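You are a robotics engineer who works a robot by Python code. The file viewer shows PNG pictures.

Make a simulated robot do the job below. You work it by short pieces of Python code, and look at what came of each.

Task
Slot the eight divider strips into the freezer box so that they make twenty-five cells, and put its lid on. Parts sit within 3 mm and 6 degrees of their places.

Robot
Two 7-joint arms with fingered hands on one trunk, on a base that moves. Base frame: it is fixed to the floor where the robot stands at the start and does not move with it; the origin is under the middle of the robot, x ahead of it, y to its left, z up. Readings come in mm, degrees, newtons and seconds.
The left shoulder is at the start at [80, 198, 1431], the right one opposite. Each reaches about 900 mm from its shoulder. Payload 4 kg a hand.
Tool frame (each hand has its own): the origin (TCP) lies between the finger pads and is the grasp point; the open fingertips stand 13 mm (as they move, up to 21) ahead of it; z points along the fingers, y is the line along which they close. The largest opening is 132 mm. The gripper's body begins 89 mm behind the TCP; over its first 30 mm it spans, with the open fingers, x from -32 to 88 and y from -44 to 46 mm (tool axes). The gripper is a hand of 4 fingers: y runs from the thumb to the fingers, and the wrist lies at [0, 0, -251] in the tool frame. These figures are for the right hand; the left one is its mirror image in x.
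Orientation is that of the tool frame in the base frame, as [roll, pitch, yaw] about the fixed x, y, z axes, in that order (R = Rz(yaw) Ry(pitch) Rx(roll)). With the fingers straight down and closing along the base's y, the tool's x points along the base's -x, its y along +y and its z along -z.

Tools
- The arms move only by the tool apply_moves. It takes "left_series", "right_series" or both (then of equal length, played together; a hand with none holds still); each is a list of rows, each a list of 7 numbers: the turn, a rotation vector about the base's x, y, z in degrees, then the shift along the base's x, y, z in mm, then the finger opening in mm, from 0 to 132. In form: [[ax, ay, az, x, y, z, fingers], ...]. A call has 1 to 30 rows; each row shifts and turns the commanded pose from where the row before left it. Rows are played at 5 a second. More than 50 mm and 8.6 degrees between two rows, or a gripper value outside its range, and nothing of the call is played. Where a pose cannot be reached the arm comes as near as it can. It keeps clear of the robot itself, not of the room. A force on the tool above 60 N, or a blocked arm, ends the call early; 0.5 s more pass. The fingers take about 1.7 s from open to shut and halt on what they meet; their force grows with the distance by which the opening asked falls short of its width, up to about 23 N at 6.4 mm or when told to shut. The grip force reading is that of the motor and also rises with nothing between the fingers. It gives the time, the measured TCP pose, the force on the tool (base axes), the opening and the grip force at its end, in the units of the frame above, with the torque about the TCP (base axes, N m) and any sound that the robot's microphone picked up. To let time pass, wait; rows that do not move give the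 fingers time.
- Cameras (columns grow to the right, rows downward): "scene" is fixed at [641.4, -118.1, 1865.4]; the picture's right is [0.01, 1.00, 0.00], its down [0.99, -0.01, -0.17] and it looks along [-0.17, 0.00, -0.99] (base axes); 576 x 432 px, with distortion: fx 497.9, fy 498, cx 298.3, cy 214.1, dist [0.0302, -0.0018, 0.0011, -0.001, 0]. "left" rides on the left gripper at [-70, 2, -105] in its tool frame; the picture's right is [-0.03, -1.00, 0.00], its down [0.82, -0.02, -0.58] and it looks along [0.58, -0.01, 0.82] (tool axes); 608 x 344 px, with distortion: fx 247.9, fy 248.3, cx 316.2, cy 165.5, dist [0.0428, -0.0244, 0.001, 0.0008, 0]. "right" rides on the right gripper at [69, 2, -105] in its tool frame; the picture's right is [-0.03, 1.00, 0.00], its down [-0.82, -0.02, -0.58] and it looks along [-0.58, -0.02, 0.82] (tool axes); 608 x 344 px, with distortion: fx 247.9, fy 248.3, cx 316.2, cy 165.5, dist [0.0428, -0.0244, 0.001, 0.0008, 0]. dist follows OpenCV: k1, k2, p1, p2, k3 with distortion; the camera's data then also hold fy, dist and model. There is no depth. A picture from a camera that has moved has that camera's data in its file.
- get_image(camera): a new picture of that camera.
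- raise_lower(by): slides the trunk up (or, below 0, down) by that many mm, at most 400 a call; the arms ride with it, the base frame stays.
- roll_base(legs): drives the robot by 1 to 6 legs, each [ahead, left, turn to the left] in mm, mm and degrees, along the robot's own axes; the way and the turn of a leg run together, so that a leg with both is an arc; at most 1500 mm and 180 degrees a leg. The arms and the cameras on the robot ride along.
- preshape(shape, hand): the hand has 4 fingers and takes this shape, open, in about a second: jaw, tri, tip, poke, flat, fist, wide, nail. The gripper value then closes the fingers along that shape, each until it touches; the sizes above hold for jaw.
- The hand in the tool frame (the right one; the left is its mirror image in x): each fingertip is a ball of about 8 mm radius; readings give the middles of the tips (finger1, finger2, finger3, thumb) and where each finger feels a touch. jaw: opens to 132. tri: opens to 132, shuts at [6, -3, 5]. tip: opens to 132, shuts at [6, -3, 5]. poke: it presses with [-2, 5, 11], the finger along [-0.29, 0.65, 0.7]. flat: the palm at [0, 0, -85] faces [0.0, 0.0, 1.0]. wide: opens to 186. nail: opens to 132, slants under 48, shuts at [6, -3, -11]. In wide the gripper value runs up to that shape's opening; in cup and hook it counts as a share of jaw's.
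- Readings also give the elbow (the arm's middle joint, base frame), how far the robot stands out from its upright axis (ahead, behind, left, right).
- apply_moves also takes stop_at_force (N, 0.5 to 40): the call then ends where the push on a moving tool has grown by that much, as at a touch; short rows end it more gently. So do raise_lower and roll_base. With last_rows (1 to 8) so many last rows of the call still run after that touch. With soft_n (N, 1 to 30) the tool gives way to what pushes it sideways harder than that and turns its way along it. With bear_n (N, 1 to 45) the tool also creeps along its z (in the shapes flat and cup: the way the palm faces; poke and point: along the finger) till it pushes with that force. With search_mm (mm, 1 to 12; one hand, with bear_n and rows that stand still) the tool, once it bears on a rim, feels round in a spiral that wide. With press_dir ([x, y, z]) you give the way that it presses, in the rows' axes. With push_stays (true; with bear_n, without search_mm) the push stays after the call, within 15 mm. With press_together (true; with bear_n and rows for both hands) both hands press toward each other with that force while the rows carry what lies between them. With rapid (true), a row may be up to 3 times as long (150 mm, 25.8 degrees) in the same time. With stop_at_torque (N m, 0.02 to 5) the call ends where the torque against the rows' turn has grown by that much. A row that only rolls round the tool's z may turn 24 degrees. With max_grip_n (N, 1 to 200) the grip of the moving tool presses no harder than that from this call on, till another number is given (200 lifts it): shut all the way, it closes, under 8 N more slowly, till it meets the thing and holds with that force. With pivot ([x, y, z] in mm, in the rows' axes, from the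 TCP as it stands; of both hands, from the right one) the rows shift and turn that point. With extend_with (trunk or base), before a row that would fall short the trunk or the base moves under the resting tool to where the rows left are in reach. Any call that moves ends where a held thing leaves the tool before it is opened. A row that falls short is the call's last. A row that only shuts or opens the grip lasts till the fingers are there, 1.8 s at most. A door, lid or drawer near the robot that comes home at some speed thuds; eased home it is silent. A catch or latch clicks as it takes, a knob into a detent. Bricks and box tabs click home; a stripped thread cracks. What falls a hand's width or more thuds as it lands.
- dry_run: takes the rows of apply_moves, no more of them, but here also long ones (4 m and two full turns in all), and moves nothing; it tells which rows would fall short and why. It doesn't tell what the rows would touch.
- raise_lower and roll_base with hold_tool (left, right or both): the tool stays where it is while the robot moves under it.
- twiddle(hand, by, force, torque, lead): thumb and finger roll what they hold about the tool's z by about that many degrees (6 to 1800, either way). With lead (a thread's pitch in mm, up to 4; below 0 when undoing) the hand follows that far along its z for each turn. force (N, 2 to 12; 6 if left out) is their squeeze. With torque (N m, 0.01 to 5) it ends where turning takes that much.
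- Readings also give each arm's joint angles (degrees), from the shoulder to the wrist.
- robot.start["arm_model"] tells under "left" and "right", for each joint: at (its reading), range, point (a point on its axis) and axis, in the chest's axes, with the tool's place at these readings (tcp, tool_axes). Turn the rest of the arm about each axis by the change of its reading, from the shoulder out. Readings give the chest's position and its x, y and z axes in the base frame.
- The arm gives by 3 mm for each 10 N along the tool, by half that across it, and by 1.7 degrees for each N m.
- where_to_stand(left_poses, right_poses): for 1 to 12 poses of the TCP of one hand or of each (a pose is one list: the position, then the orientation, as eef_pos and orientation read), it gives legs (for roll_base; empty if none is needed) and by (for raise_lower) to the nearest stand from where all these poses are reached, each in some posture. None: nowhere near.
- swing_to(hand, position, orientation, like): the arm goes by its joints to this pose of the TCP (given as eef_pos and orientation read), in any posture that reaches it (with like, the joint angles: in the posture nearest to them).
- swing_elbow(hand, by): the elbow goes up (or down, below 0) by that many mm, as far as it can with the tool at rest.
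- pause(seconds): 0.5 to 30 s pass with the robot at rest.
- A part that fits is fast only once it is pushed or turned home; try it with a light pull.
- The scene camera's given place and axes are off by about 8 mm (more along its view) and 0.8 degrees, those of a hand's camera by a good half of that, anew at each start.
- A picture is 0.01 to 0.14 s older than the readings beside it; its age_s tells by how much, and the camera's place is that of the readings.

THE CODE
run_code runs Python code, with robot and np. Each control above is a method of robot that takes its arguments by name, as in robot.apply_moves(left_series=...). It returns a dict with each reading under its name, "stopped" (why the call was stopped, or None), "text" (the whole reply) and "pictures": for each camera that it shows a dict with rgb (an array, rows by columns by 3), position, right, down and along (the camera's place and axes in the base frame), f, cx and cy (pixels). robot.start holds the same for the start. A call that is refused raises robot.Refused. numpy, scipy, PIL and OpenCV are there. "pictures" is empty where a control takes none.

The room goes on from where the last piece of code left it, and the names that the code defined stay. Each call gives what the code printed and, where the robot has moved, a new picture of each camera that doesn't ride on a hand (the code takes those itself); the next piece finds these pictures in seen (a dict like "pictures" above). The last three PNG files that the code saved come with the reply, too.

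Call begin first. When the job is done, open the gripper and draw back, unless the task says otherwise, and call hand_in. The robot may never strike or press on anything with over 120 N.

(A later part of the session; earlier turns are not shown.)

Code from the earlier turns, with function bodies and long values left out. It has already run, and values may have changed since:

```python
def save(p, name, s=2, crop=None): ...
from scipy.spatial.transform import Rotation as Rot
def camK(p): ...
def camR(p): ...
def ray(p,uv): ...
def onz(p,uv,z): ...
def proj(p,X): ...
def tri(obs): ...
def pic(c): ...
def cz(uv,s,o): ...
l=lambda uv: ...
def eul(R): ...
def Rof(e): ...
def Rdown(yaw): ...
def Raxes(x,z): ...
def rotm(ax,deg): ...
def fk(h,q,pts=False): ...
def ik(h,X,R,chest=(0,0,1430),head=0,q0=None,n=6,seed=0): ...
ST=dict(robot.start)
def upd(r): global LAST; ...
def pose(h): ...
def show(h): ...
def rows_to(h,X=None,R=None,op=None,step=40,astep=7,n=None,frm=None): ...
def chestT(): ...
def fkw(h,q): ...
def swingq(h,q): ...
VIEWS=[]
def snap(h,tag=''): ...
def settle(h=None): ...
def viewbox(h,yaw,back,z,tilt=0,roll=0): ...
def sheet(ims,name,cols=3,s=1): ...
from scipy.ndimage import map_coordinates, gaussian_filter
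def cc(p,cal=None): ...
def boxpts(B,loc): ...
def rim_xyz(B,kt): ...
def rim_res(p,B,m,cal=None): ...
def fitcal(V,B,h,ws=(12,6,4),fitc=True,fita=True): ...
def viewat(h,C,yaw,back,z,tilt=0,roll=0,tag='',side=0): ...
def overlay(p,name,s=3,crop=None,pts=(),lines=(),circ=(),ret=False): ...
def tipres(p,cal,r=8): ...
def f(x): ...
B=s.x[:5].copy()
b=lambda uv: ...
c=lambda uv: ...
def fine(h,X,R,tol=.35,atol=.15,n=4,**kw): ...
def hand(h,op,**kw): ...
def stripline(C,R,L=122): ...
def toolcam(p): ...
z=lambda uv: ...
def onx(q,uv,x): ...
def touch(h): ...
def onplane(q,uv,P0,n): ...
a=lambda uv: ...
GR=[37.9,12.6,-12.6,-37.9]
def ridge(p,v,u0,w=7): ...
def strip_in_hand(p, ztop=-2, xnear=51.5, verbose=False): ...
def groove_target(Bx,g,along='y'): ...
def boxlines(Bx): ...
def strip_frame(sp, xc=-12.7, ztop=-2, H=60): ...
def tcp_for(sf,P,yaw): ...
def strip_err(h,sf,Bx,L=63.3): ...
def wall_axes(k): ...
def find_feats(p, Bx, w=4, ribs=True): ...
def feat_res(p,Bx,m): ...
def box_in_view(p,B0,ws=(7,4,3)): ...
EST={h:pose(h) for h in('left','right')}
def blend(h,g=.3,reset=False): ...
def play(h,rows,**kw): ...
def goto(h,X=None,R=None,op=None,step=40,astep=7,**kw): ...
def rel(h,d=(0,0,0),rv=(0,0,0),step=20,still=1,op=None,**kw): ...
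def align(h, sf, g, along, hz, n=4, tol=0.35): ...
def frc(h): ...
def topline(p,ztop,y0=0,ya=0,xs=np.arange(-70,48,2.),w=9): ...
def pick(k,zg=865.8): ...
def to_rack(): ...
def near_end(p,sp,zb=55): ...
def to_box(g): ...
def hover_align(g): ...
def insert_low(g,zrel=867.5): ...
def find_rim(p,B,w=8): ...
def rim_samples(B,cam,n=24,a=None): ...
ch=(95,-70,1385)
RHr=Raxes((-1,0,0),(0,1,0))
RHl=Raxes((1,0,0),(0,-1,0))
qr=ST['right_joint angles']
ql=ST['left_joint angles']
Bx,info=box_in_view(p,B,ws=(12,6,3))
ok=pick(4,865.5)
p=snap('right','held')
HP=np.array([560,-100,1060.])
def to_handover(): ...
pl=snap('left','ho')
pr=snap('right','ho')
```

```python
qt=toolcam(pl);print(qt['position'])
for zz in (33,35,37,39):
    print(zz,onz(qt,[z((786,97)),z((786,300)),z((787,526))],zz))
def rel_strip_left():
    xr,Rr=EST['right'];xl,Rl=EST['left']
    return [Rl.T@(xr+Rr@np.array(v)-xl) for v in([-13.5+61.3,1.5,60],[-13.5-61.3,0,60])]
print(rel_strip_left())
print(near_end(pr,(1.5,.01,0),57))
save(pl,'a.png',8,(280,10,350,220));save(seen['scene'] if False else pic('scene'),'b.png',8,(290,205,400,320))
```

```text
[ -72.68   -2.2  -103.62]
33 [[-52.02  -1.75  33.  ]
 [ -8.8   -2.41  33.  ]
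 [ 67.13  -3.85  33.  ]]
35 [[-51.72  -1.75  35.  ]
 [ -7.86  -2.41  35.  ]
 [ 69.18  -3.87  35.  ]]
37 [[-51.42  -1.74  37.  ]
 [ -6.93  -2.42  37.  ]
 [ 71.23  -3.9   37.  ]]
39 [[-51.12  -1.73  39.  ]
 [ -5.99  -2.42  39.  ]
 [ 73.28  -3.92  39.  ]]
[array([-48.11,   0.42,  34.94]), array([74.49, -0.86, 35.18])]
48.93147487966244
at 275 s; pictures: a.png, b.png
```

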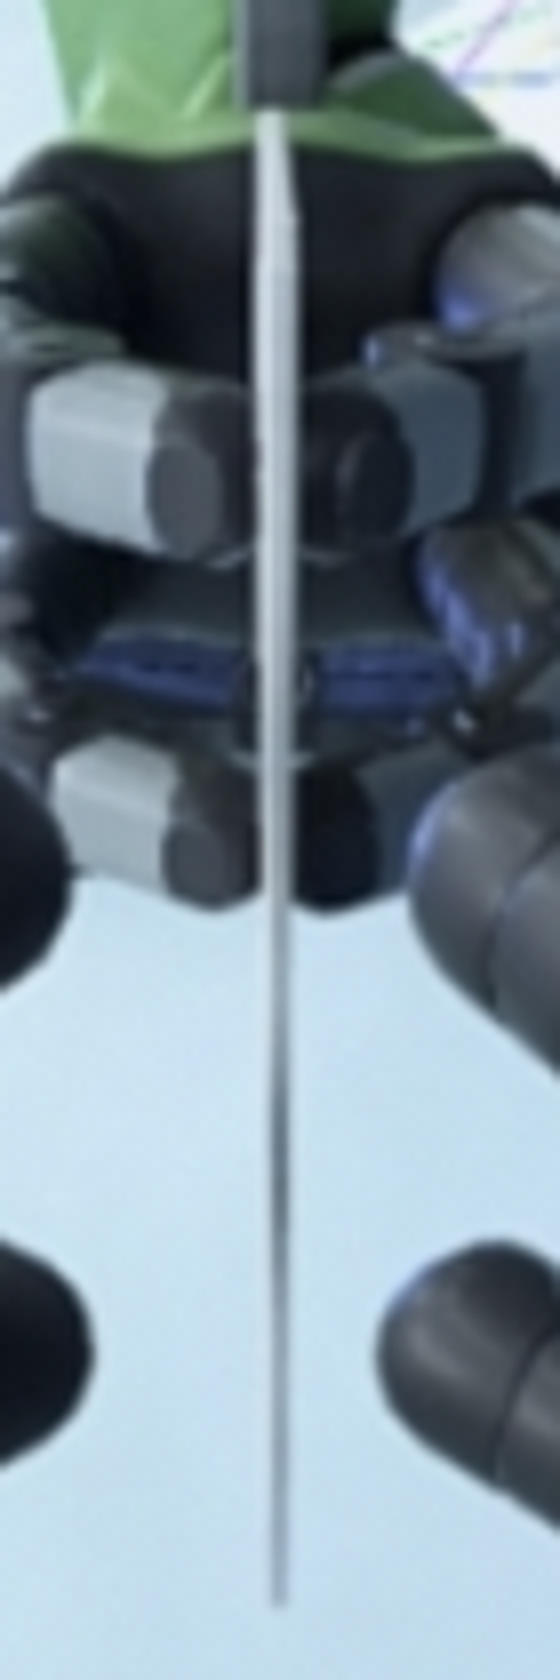

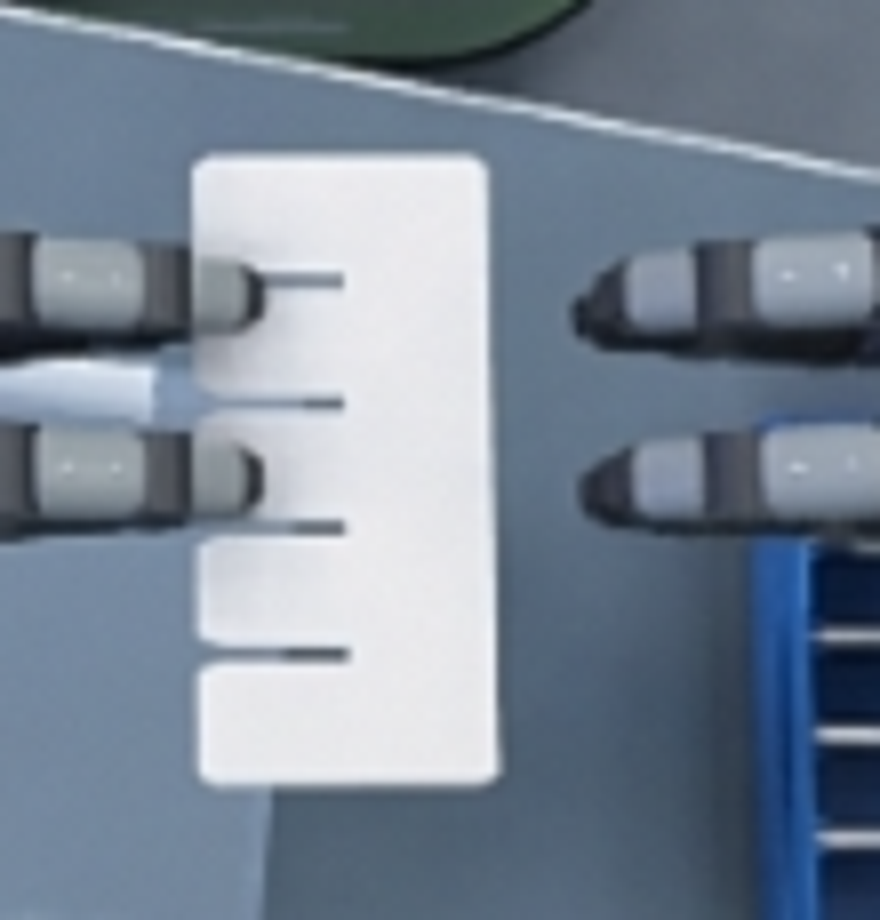

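```python
Rl=EST['left'][1]
rel('left',Rl@[-3,-2.5,15],rv=Rl@[0,0,-1.0],still=0)
rel('left',Rl@[0,0,24],step=5,still=2,stop_at_force=3);show('left');print(touch('left'),rel_strip_left())
pl=snap('left','ho');save(pl,'a.png',4,(160,0,470,290));save(pic('scene'),'b.png',8,(290,205,400,320))
print(topline(pl,-4,xs=np.arange(-10,48,2.)))
```

```text
left pos [ 557.7  -45.1 1059.1] ori [90.   1.2 -0.2] F [ 0.3 -0.4 -0.6] T [ 0.01 -0.03  0.  ] open 18.7 grip 0.0 q [  12.  -20.   78.   19.  132. -127.  -56.]
None [array([-45.2 ,   1.92,  -4.59]), array([77.41,  2.89, -4.69])]
(np.float64(0.5093470730051499), np.float64(0.0031710457095418428), 14)
at 278 s; pictures: scene, a.png, b.png
```

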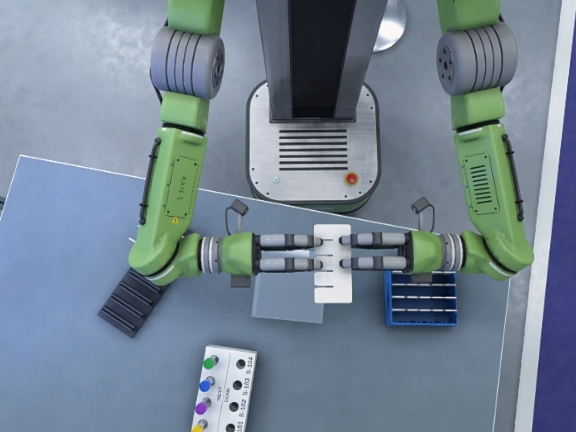

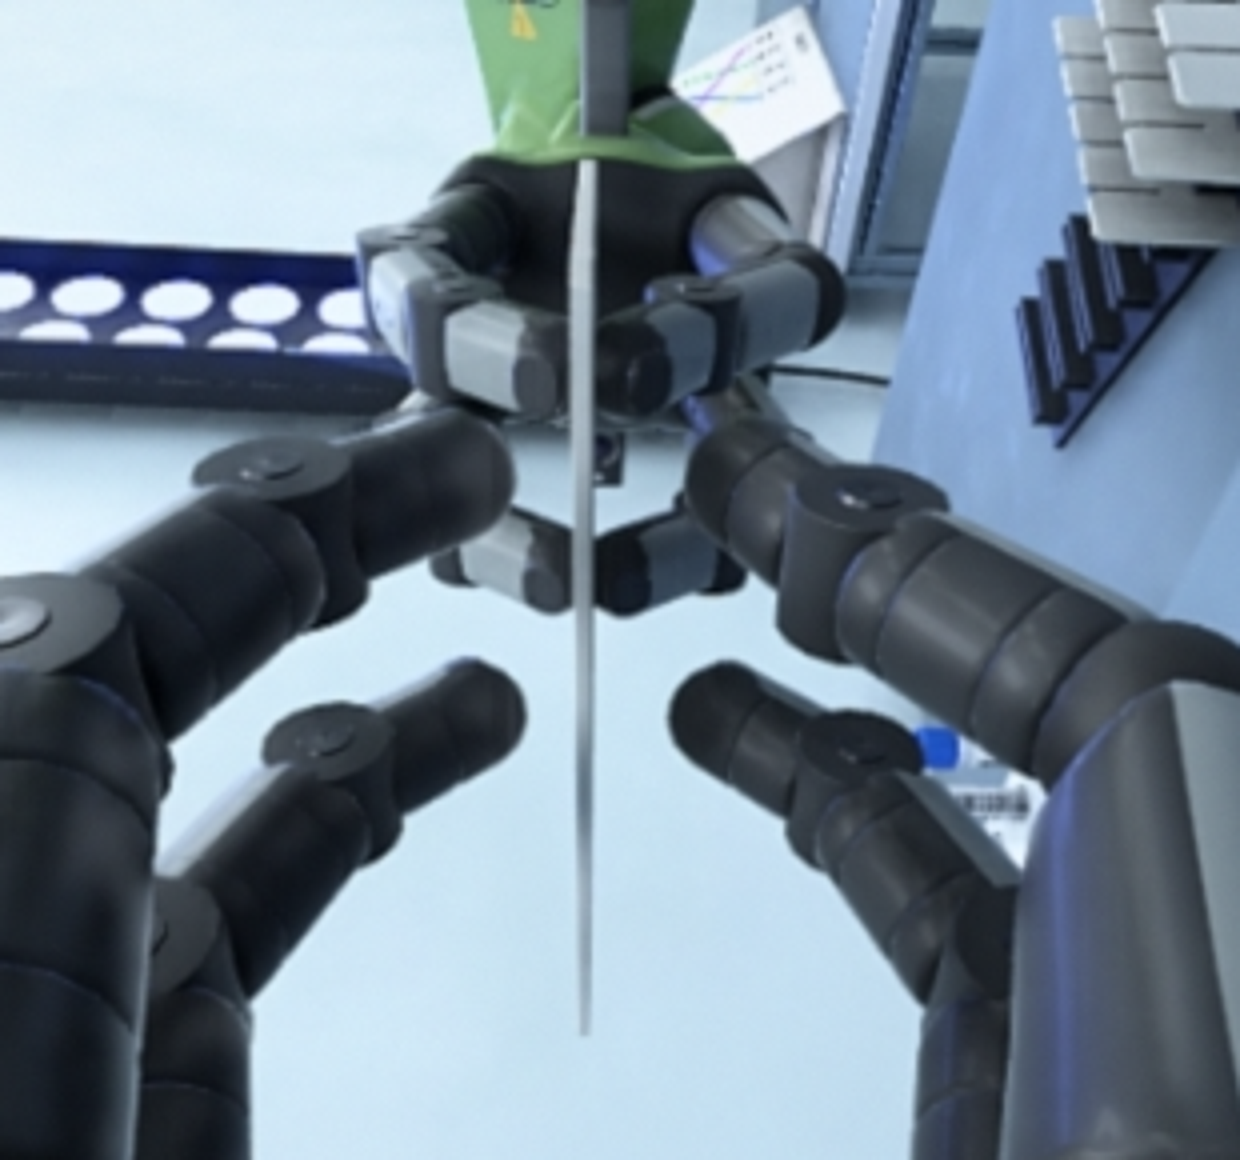

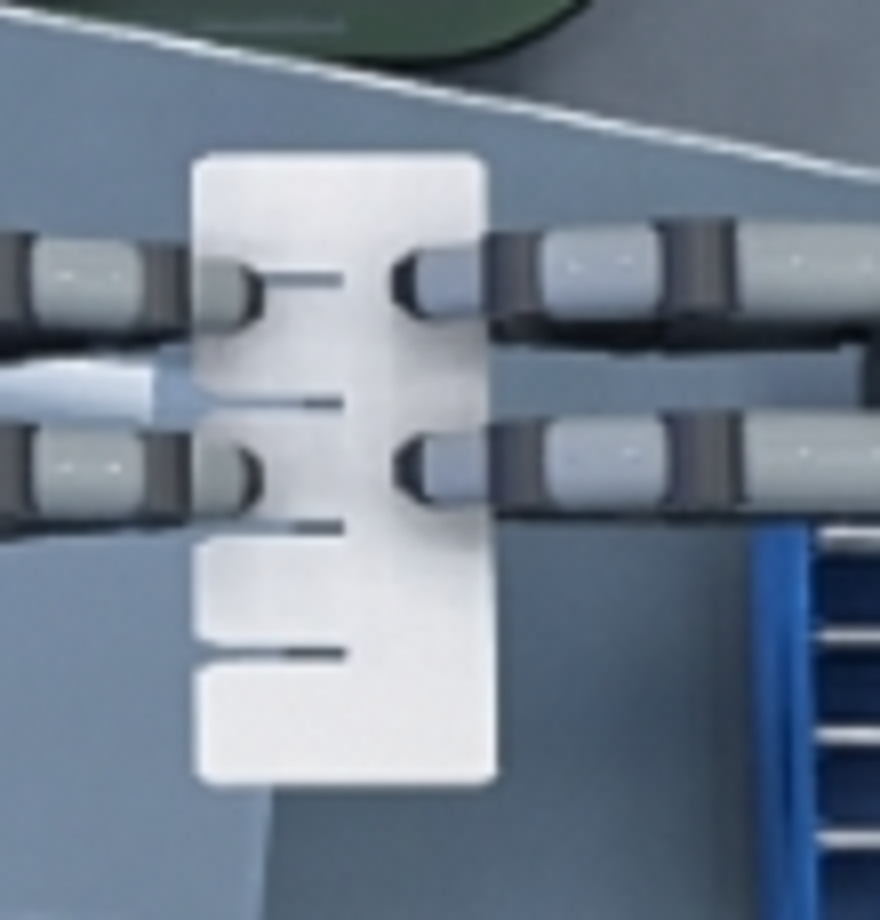

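```python
Rl=EST['left'][1]
play('left',[[0,0,0,*(Rl@[0,1.5,0]),10]]+[[0]*6+[0]]*3);show('left');show('right');print(touch('left'),touch('right'))
tl=touch('left')
if tl and all(t is not None for t in tl) and ST['left_finger_force']>15:
    play('right',[[0]*6+[16]]*2);show('left')
    rel('right',(0,-40,0),step=10,still=1)
    print(touch('left'))
pl=snap('left','ho');save(pl,'a.png',4,(160,0,470,290));save(pic('scene'),'b.png',8,(290,205,400,320))
```

```text
left pos [ 557.1  -46.6 1058.5] ori [90.   1.2 -0.2] F [ 0.  -1.5  0.3] T [ 0.   -0.02 -0.01] open 0.0 grip 23.3 q [  12.  -20.   79.   19.  132. -127.  -56.]
right pos [ 559.5  -98.7 1060.4] ori [ 89.9  -0.1 179.9] F [-1.3  1.   0.1] T [ 0.06 -0.01 -0.03] open 0.0 grip 23.3 q [  12.  -19.   76.   22.  133. -127.  -56.]
[[-17.3, 2.6, 4.4], [18.1, 2.0, 3.7], [17.6, 0.1, 4.3], [-17.7, 0.4, 4.8]] [[19.3, 2.4, 4.8], [-17.4, 1.1, 4.2], [-18.9, -0.8, 5.1], [19.4, 0.0, 4.8]]
left pos [ 557.3  -46.1 1058.7] ori [90.   1.2 -0.2] F [ 0.3  0.8 -0.6] T [-0.01 -0.02 -0.01] open 0.0 grip 23.2 q [  12.  -20.   79.   19.  132. -127.  -56.]
[[-17.3, 2.0, 4.0], [18.0, 1.7, 3.9], [18.6, 0.2, 3.9], [-19.0, 0.3, 5.4]]
at 282 s; pictures: scene, a.png, b.png
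```

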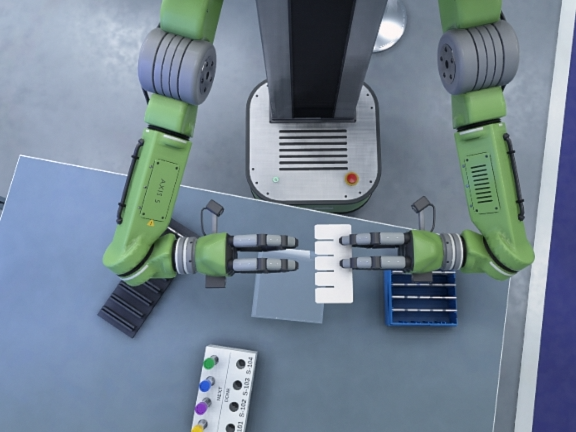

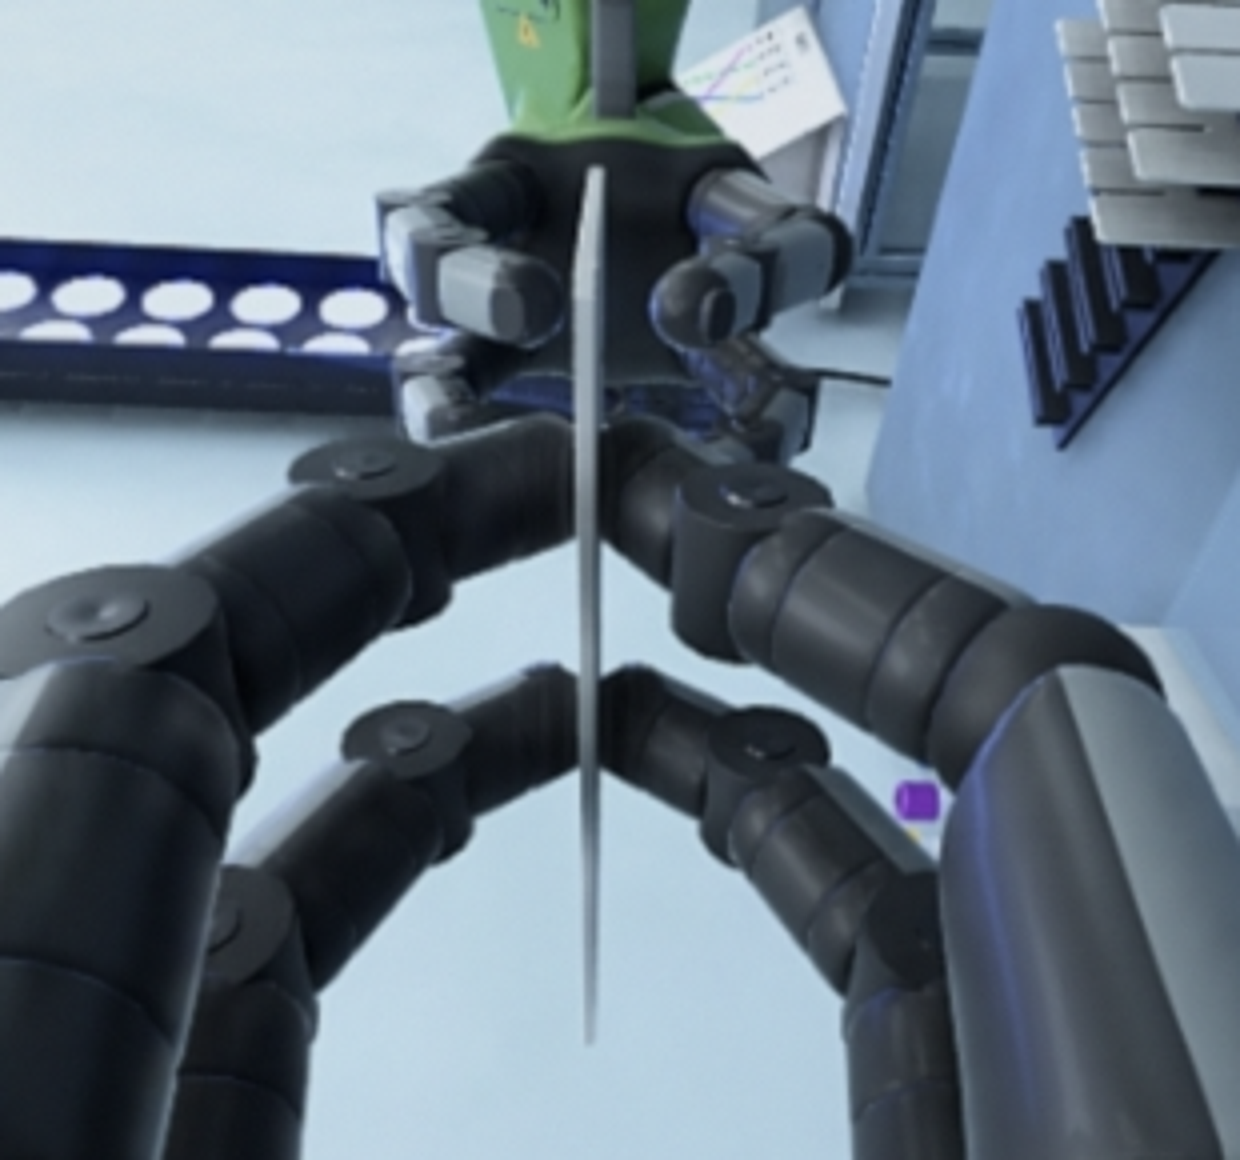

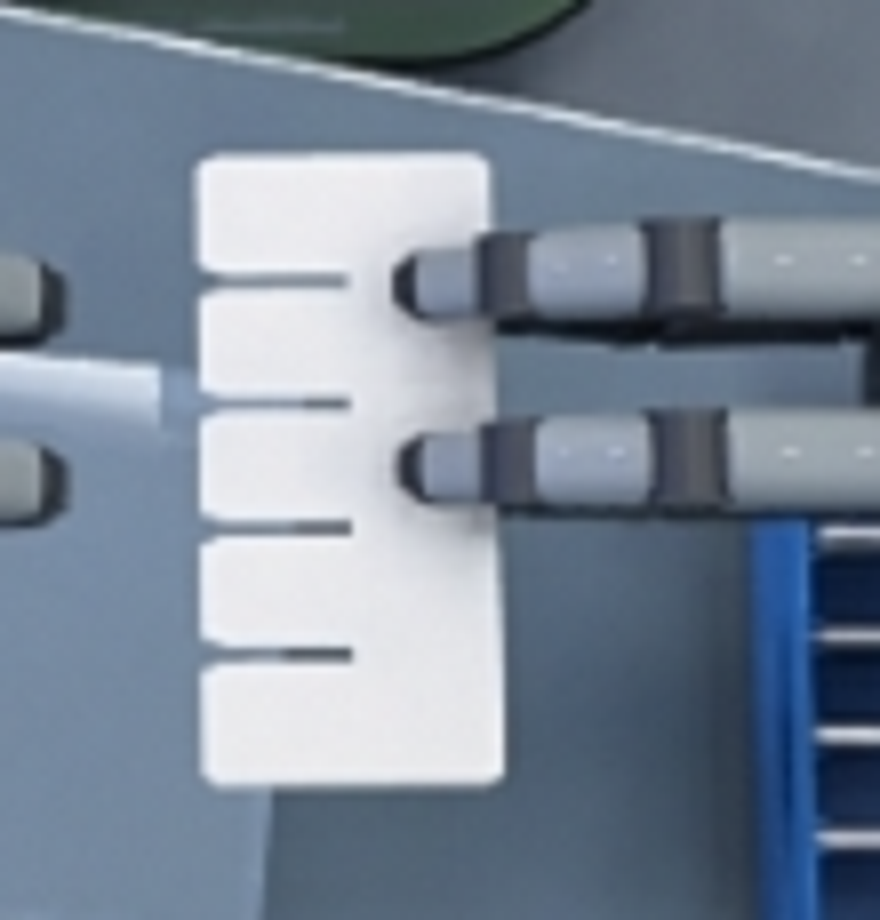

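```python
Robs=Rdown(270)@rotm([0,1,0],-35);print(Robs[:,2])
def left_to_box(g):
    goto('left',(570,110,1040),rotm([1,0,0],-45)@Rdown(0),step=30)
    X=groove_target(B,g,'x')+[-14,0,0];X[2]=935
    goto('left',X+[0,0,45],Rdown(B[3]),step=30);goto('left',X,Rdown(B[3]),step=15);rel('left',still=1);show('left')
def right_observe(y=-20):
    goto('right',(580,-150,1020),rotm([1,0,0],45)@Rdown(180),op=132)
    rows=rows_to('right',(617,-100,980),Robs,frm=EST['right'])
    t=robot.dry_run(right_series=rows)['text']
    if 'every row is in reach' not in t: print(t);return False
    play('right',rows)
    goto('right',(617,y,905),Robs,step=20);rel('right',still=1);show('right')
    return True
left_to_box(GR[0])
print(right_observe(20))
pl=snap('left','hov');pr=snap('right','obs');save(pl,'a.png',3,(90,0,560,300));save(pr,'b.png',5,(180,40,460,240))
```

```text
[ 0.    0.57 -0.82]
left pos [603.8 163.6 935.8] ori [-179.9    0.    -1.4] F [ 0.  -0.3  0. ] T [0.03 0.01 0.02] open 0.0 grip 22.7 q [   5.   -9.   65.   50.   49. -133.  -48.]
right pos [617.8  20.9 905.4] ori [179.8  34.9 -90. ] F [ 0.5 -1.   0.3] T [-0.02  0.   -0.01] open 132.2 grip 0.0 q [ -18.    5.   42.   48.   65. -102. -131.]
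True
at 295 s; pictures: scene, a.png, b.png
```

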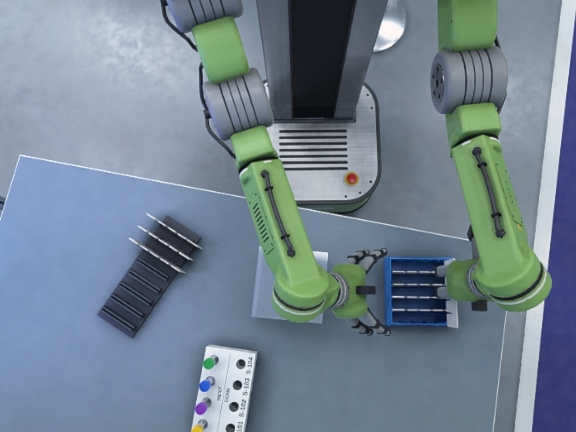

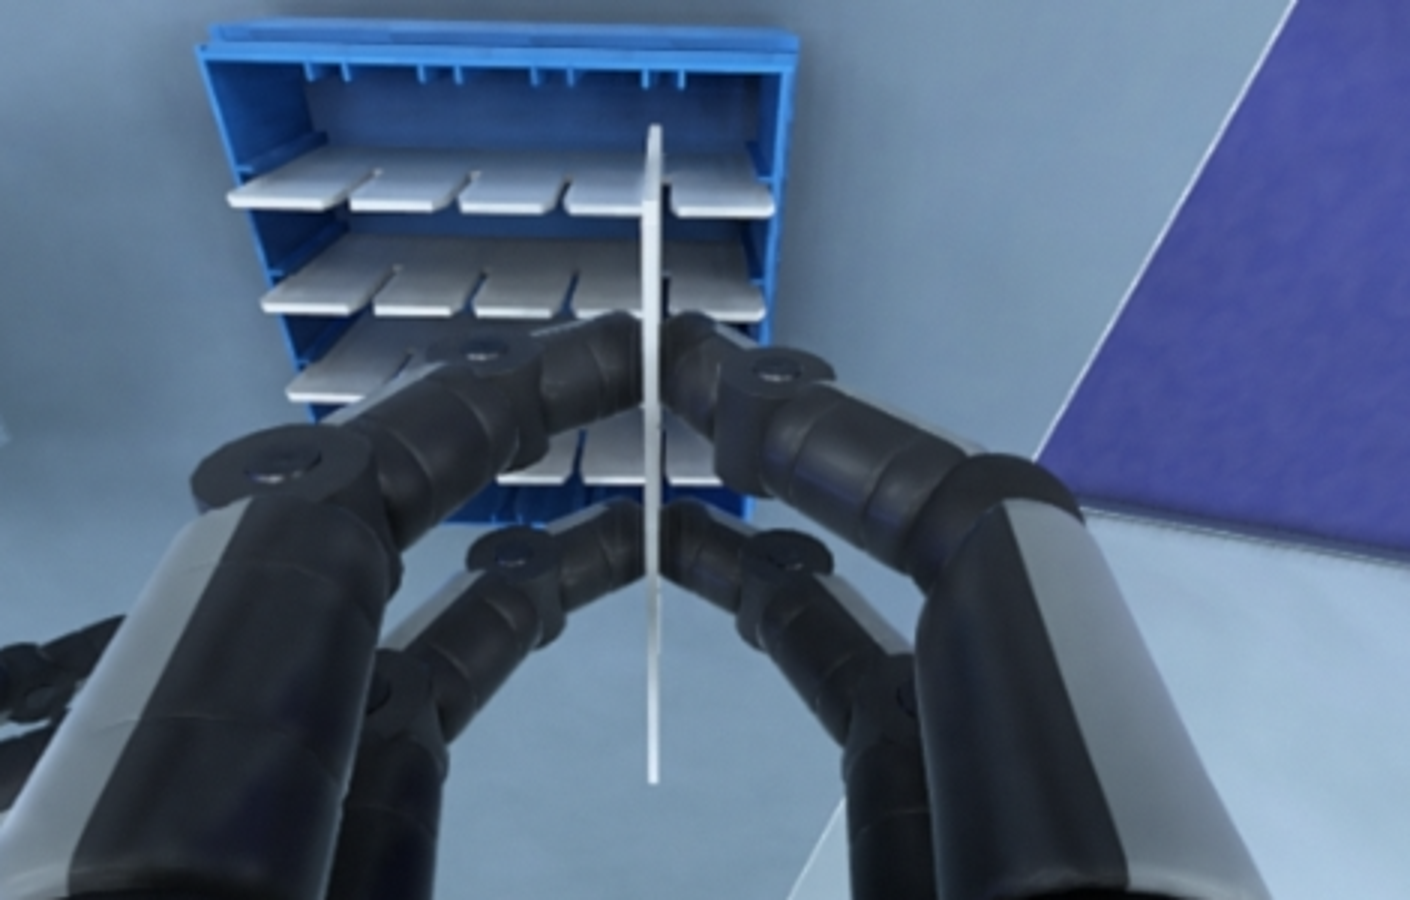

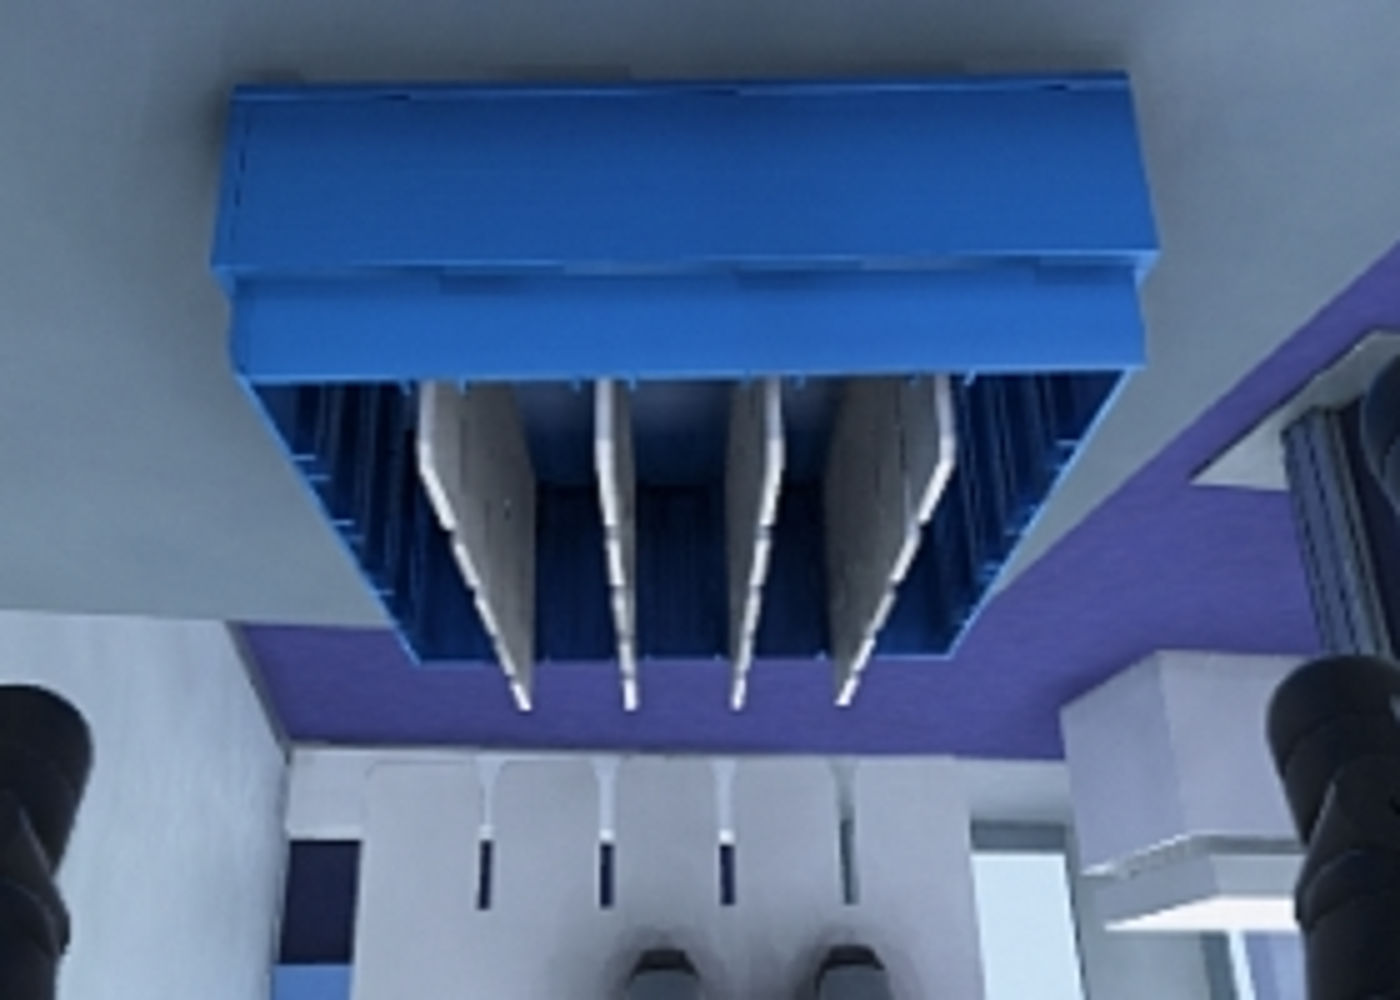

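```python
def near_end(p,sp,zb=55,x0=50):
    qt=toolcam(p);sg=1 if p['h']=='right' else -1
    u=proj(qt,[sg*x0,sp[0]+sp[1]*sg*x0+sp[2]*57,zb])[0]
    vv=np.arange(max(1,u[1]-12),u[1]+10,.1);pr_=map_coordinates(p['rgb'][...,0].astype(float),[vv,np.full_like(vv,u[0])],order=1)
    g=np.gradient(gaussian_filter(pr_,6));v=vv[np.argmax(g)]
    return onz(qt,[u[0],v],zb)[0][0]
sp=strip_in_hand(pl,ztop=-6,xnear=48.5,verbose=True);xn=near_end(pl,sp,51,48);print(xn)
qt=toolcam(pl);a=lambda uv:cz(uv,3,(90,0))
for zz in(-4,-5,-6,-7):print(zz,onz(qt,[a((652,215)),a((653,783))],zz))
sf=strip_frame(sp,xc=xn+63.3,ztop=-6)
Bl,info=box_in_view(pl,B);print(Bl,info,strip_err('left',sf,Bl))
Br,info=box_in_view(pr,B);print(Br,info)
q=cc(pr);b=lambda uv:cz(uv,5,(180,40));n_=rotm([0,0,1],Br[3])@[0,1,0]
toB=lambda X,Bx:(np.array(X)-Bx[:3])@rotm([0,0,1],Bx[3])
for u in[(484,908),(606,907),(727,906),(850,903),(487,800),(606,800),(725,800),(846,800),(357,900),(974,890),(430,764),(900,757)]:
    print(u,toB(onplane(q,b(u),boxpts(Br,[0,GR[0]-1,0])[0],n_),Br))
for u in[(525,708),(630,708),(737,708),(843,703),(428,455),(605,452),(776,452),(947,450)]:
    print(u,toB(onz(q,b(u),Br[2]+14),Br))
```

```text
strip y0 1.09 yaw -0.13 roll 0.69 n 47 15
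-47.3963351574363
-4 [[-45.72   1.03  -4.  ]
 [ 78.63   0.9   -4.  ]]
-5 [[-45.99   1.    -5.  ]
 [ 77.13   0.87  -5.  ]]
-6 [[-46.25   0.97  -6.  ]
 [ 75.63   0.84  -6.  ]]
-7 [[-46.52   0.94  -7.  ]
 [ 74.12   0.82  -7.  ]]
[615.46 125.2  846.91  -1.19  66.04] [(9, -0.1, 0.19), (11, 0.0, 0.1), (9, -0.07, 0.37)] [[ 66.73  36.73  34.6 ]
 [-59.87  36.9   34.6 ]]
[616.39 129.03 849.08  -1.39  66.04] [(18, -0.05, 0.1), (5, 0.04, 0.1), (3, -0.15, 0.26)]
(484, 908) [[42.69 36.9  62.19]]
(606, 907) [[17.56 36.9  62.59]]
(727, 906) [[-7.44 36.9  62.94]]
(850, 903) [[-32.91  36.9   62.84]]
(487, 800) [[42.84 36.9  39.67]]
(606, 800) [[17.54 36.9  40.25]]
(725, 800) [[-7.82 36.9  40.79]]
(846, 800) [[-33.61  36.9   41.32]]
(357, 900) [[68.86 36.9  59.9 ]]
(974, 890) [[-58.8   36.9   60.68]]
(430, 764) [[55.31 36.9  31.55]]
(900, 757) [[-45.92  36.9   32.16]]
(525, 708) [[37.36 54.98 14.  ]]
(630, 708) [[12.86 56.74 14.  ]]
(737, 708) [[-12.46  58.5   14.  ]]
(843, 703) [[-37.33  56.09  14.  ]]
(428, 455) [[ 37.17 -68.24  14.  ]]
(605, 452) [[ 12.3  -68.29  14.  ]]
(776, 452) [[-11.93 -67.42  14.  ]]
(947, 450) [[-36.3  -67.06  14.  ]]
at 295 s; pictures: none, as the robot has not moved
```

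```python
def left_meas(ztop,bias=1.2,verbose=True):
    p=snap('left','al');sp=strip_in_hand(p,ztop=ztop,xnear=48.5,verbose=verbose);xn=near_end(p,sp,ztop+57,48)
    sf=strip_frame(sp,xc=xn+63.3+bias,ztop=ztop);Bx,info=box_in_view(p,B);E=strip_err('left',sf,Bx);d=E[0]-E[1]
    ang=(np.degrees(np.arctan2(d[1],d[0]))+45)%90-45
    if verbose:print('  xn %.2f'%xn,'mid',E.mean(0),'yaw %.2f'%ang,Bx[:4],[i[0] for i in info])
    return p,sf,Bx,E.mean(0),ang
def obs_meas(g,hz,name=None):
    p=snap('right','obs');Br,info=box_in_view(p,B);q=cc(p);im=p['rgb'].astype(float)
    xs=np.arange(-52,52,.1)
    def line(y,zz):
        u=proj(q,boxpts(Br,np.c_[xs,xs*0+y,xs*0+zz]))
        return np.array([map_coordinates(im[...,c_],[u[:,1],u[:,0]],order=1) for c_ in range(3)])
    C=np.mean([line(g,hz+dz) for dz in np.arange(10,25,1.5)],0);D=np.linalg.norm(C-np.array([np.polyval(np.polyfit(xs,c_,2),xs) for c_ in C]),axis=0)
    from scipy.ndimage import median_filter
    D=np.linalg.norm(C-median_filter(C,size=(1,121),mode='nearest'),axis=0)
    so=[]
    for g0 in GR:
        m=np.abs(xs-g0)<7;j=np.argmax(gaussian_filter(D,6)*m);m=np.abs(xs-xs[j])<2.5;so.append((D[m]**2*xs[m]).sum()/(D[m]**2).sum()-g0)
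    lo=[]
    L=np.mean([line(y,14.5)[0] for y in(g-18,g-15,g-12,g-9,g+9,g+12) if abs(y)<58],0)
    for g0 in GR:
        m=np.abs(xs-g0)<3;w=np.clip(L[m]-(L[m].max()-45),0,None);lo.append((w*xs[m]).sum()/w.sum()-g0)
    print('  obs slots',np.array(so),'lower',np.array(lo),'diff %.2f'%(np.median(so)-np.mean(lo)),Br[:4])
    if name:
        u=proj(q,boxpts(Br,[0,g,20]))[0];x0,y0=int(u[0])-100,int(u[1])-70
        overlay(p,name,7,(x0,y0,x0+200,y0+135),pts=list(boxpts(Br,[[g0,g,zz] for g0 in GR for zz in(14.5,hz,hz+17)])))
    return np.median(so)-np.mean(lo)
def left_correct(sf,Bx,e,ang,gain=1,dz=0):
    x,R=EST['left'];piv=R@sf[0];Rz=rotm([0,0,1],-ang*gain)
    rel('left',rotm([0,0,1],Bx[3])@(e*gain)+piv-Rz@piv+[0,0,dz],[0,0,-ang*gain],still=2,step=6)
B[:2]=(616,126);ZT=-6;g=GR[0]
p,sf,Bx,mid,ang=left_meas(ZT)
R=EST['left'][1];Rt=Rdown(B[3])@sf[1].T
rv=np.degrees(Rot.from_matrix(Rt@R.T).as_rotvec());print(rv)
piv=R@sf[0]
rel('left',rotm([0,0,1],Bx[3])@(np.array([0,g,21])-mid)+piv-Rt@sf[0],rv,still=2,step=6)
p,sf,Bx,mid,ang=left_meas(ZT);obs_meas(g,mid[2],'b.png')
overlay(p,'a.png',3,(90,0,560,300),lines=boxlines(Bx)+[boxpts(Bx,[[-64,g,0],[-50,g,0]])])
```

```text
strip y0 1.10 yaw -0.13 roll 0.68 n 47 15
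  xn -47.40 mid [ 4.62 36.84 34.57] yaw -0.06 [615.46 125.18 846.94  -1.21] [10, 11, 9]
[ 0.63 -0.01 -0.03]
strip y0 0.53 yaw -0.22 roll 0.87 n 50 16
  xn -48.61 mid [ 0.26 37.5  20.61] yaw 0.43 [616.23 125.44 845.66  -1.21] [11, 12, 9]
  obs slots [ 0.5   0.58  0.67 -0.63] lower [-0.94 -0.27  0.52  1.07] diff 0.45 [616.27 128.91 849.15  -1.38]
at 296 s; pictures: scene, b.png, a.png
```

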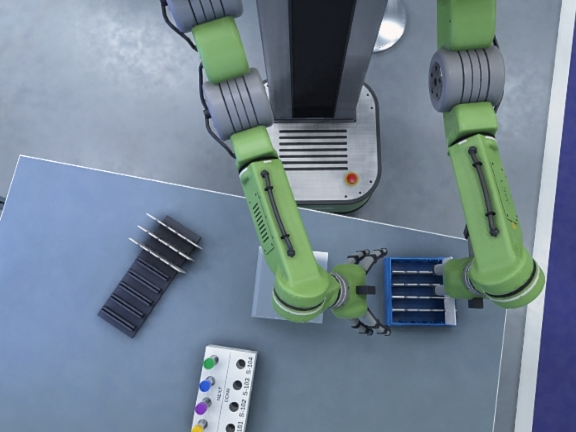

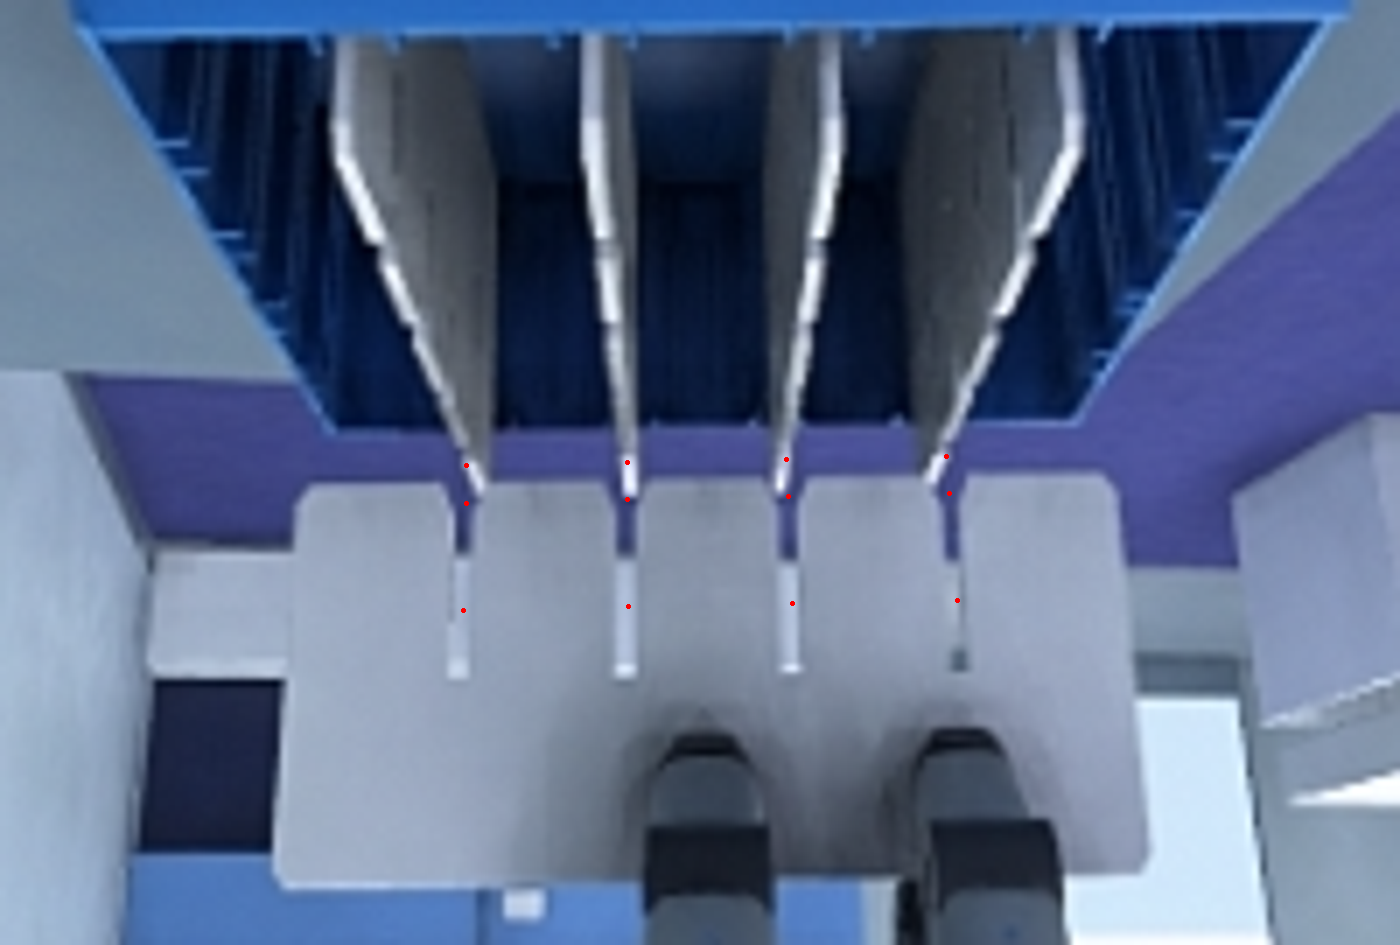

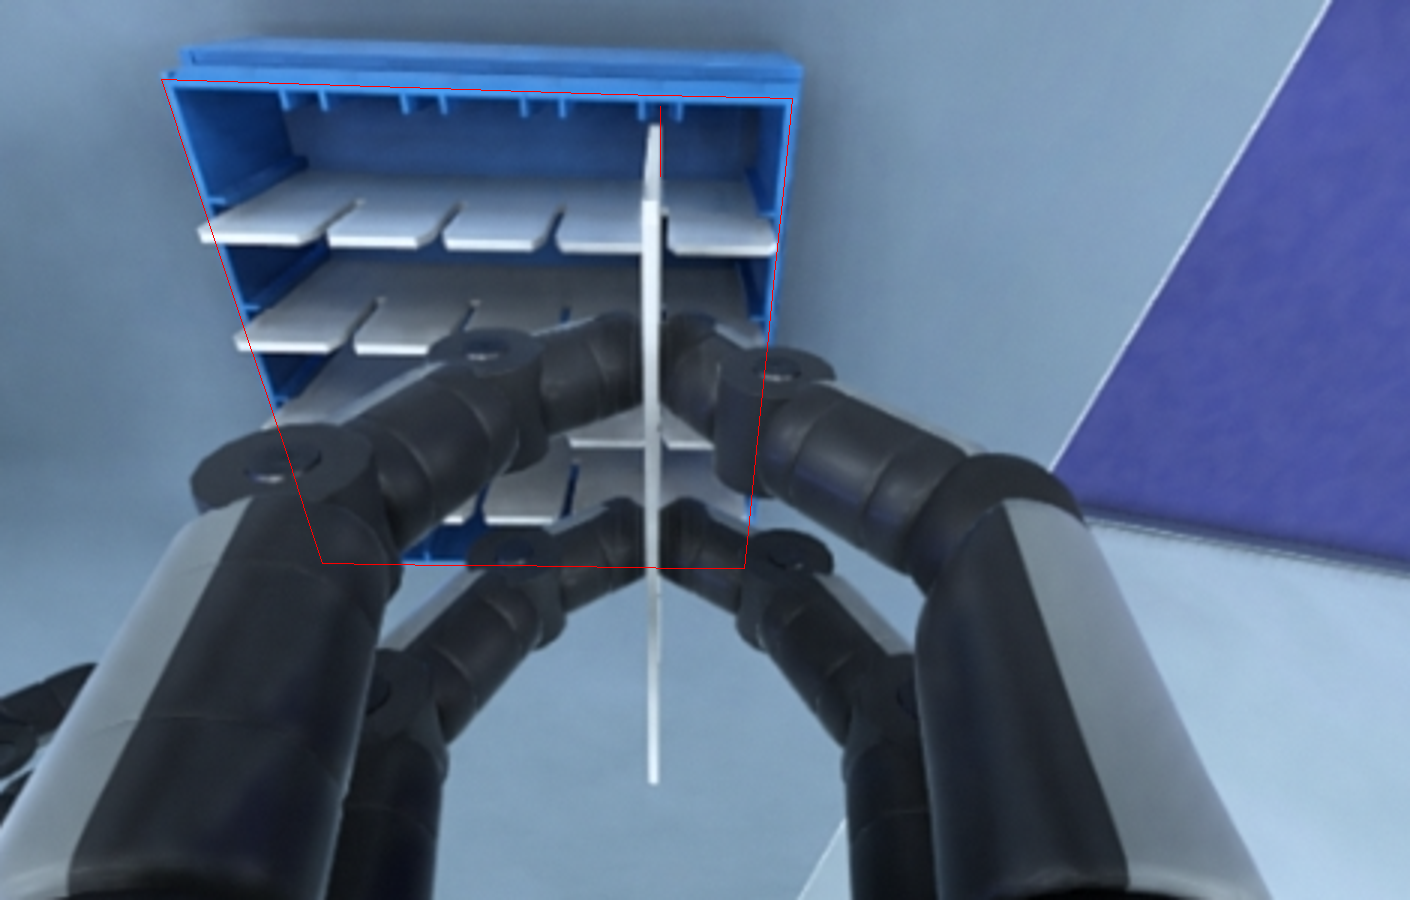

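```python
d=rotm([0,0,1],Bx[3])@[-.3,.3,0]
play('left',[[0,0,-.3,d[0],d[1],0,0]]+[[0,0,0,0,0,-2.5,0]]*18+[[0]*7]*3,stop_at_force=3.5);show('left');print(frc('left'),touch('left'))
pl=snap('left','in');pr=snap('right','obs');save(pl,'a.png',3,(90,0,560,300));save(pr,'b.png',5,(180,40,460,240))
```

```text
left pos [599.1 164.  876.5] ori [-179.6    0.2   -1.4] F [-1.3 -0.1  0.7] T [-0.01 -0.01 -0.01] open 0.0 grip 23.1 q [   5.   -8.   56.   50.   41. -121.  -54.]
[0.55 0.5  0.39] [[-18.5, 2.3, 3.3], [17.6, 1.9, 4.2], [17.9, -0.5, 3.1], [-17.4, -0.5, 4.9]]
at 301 s; pictures: scene, a.png, b.png
```

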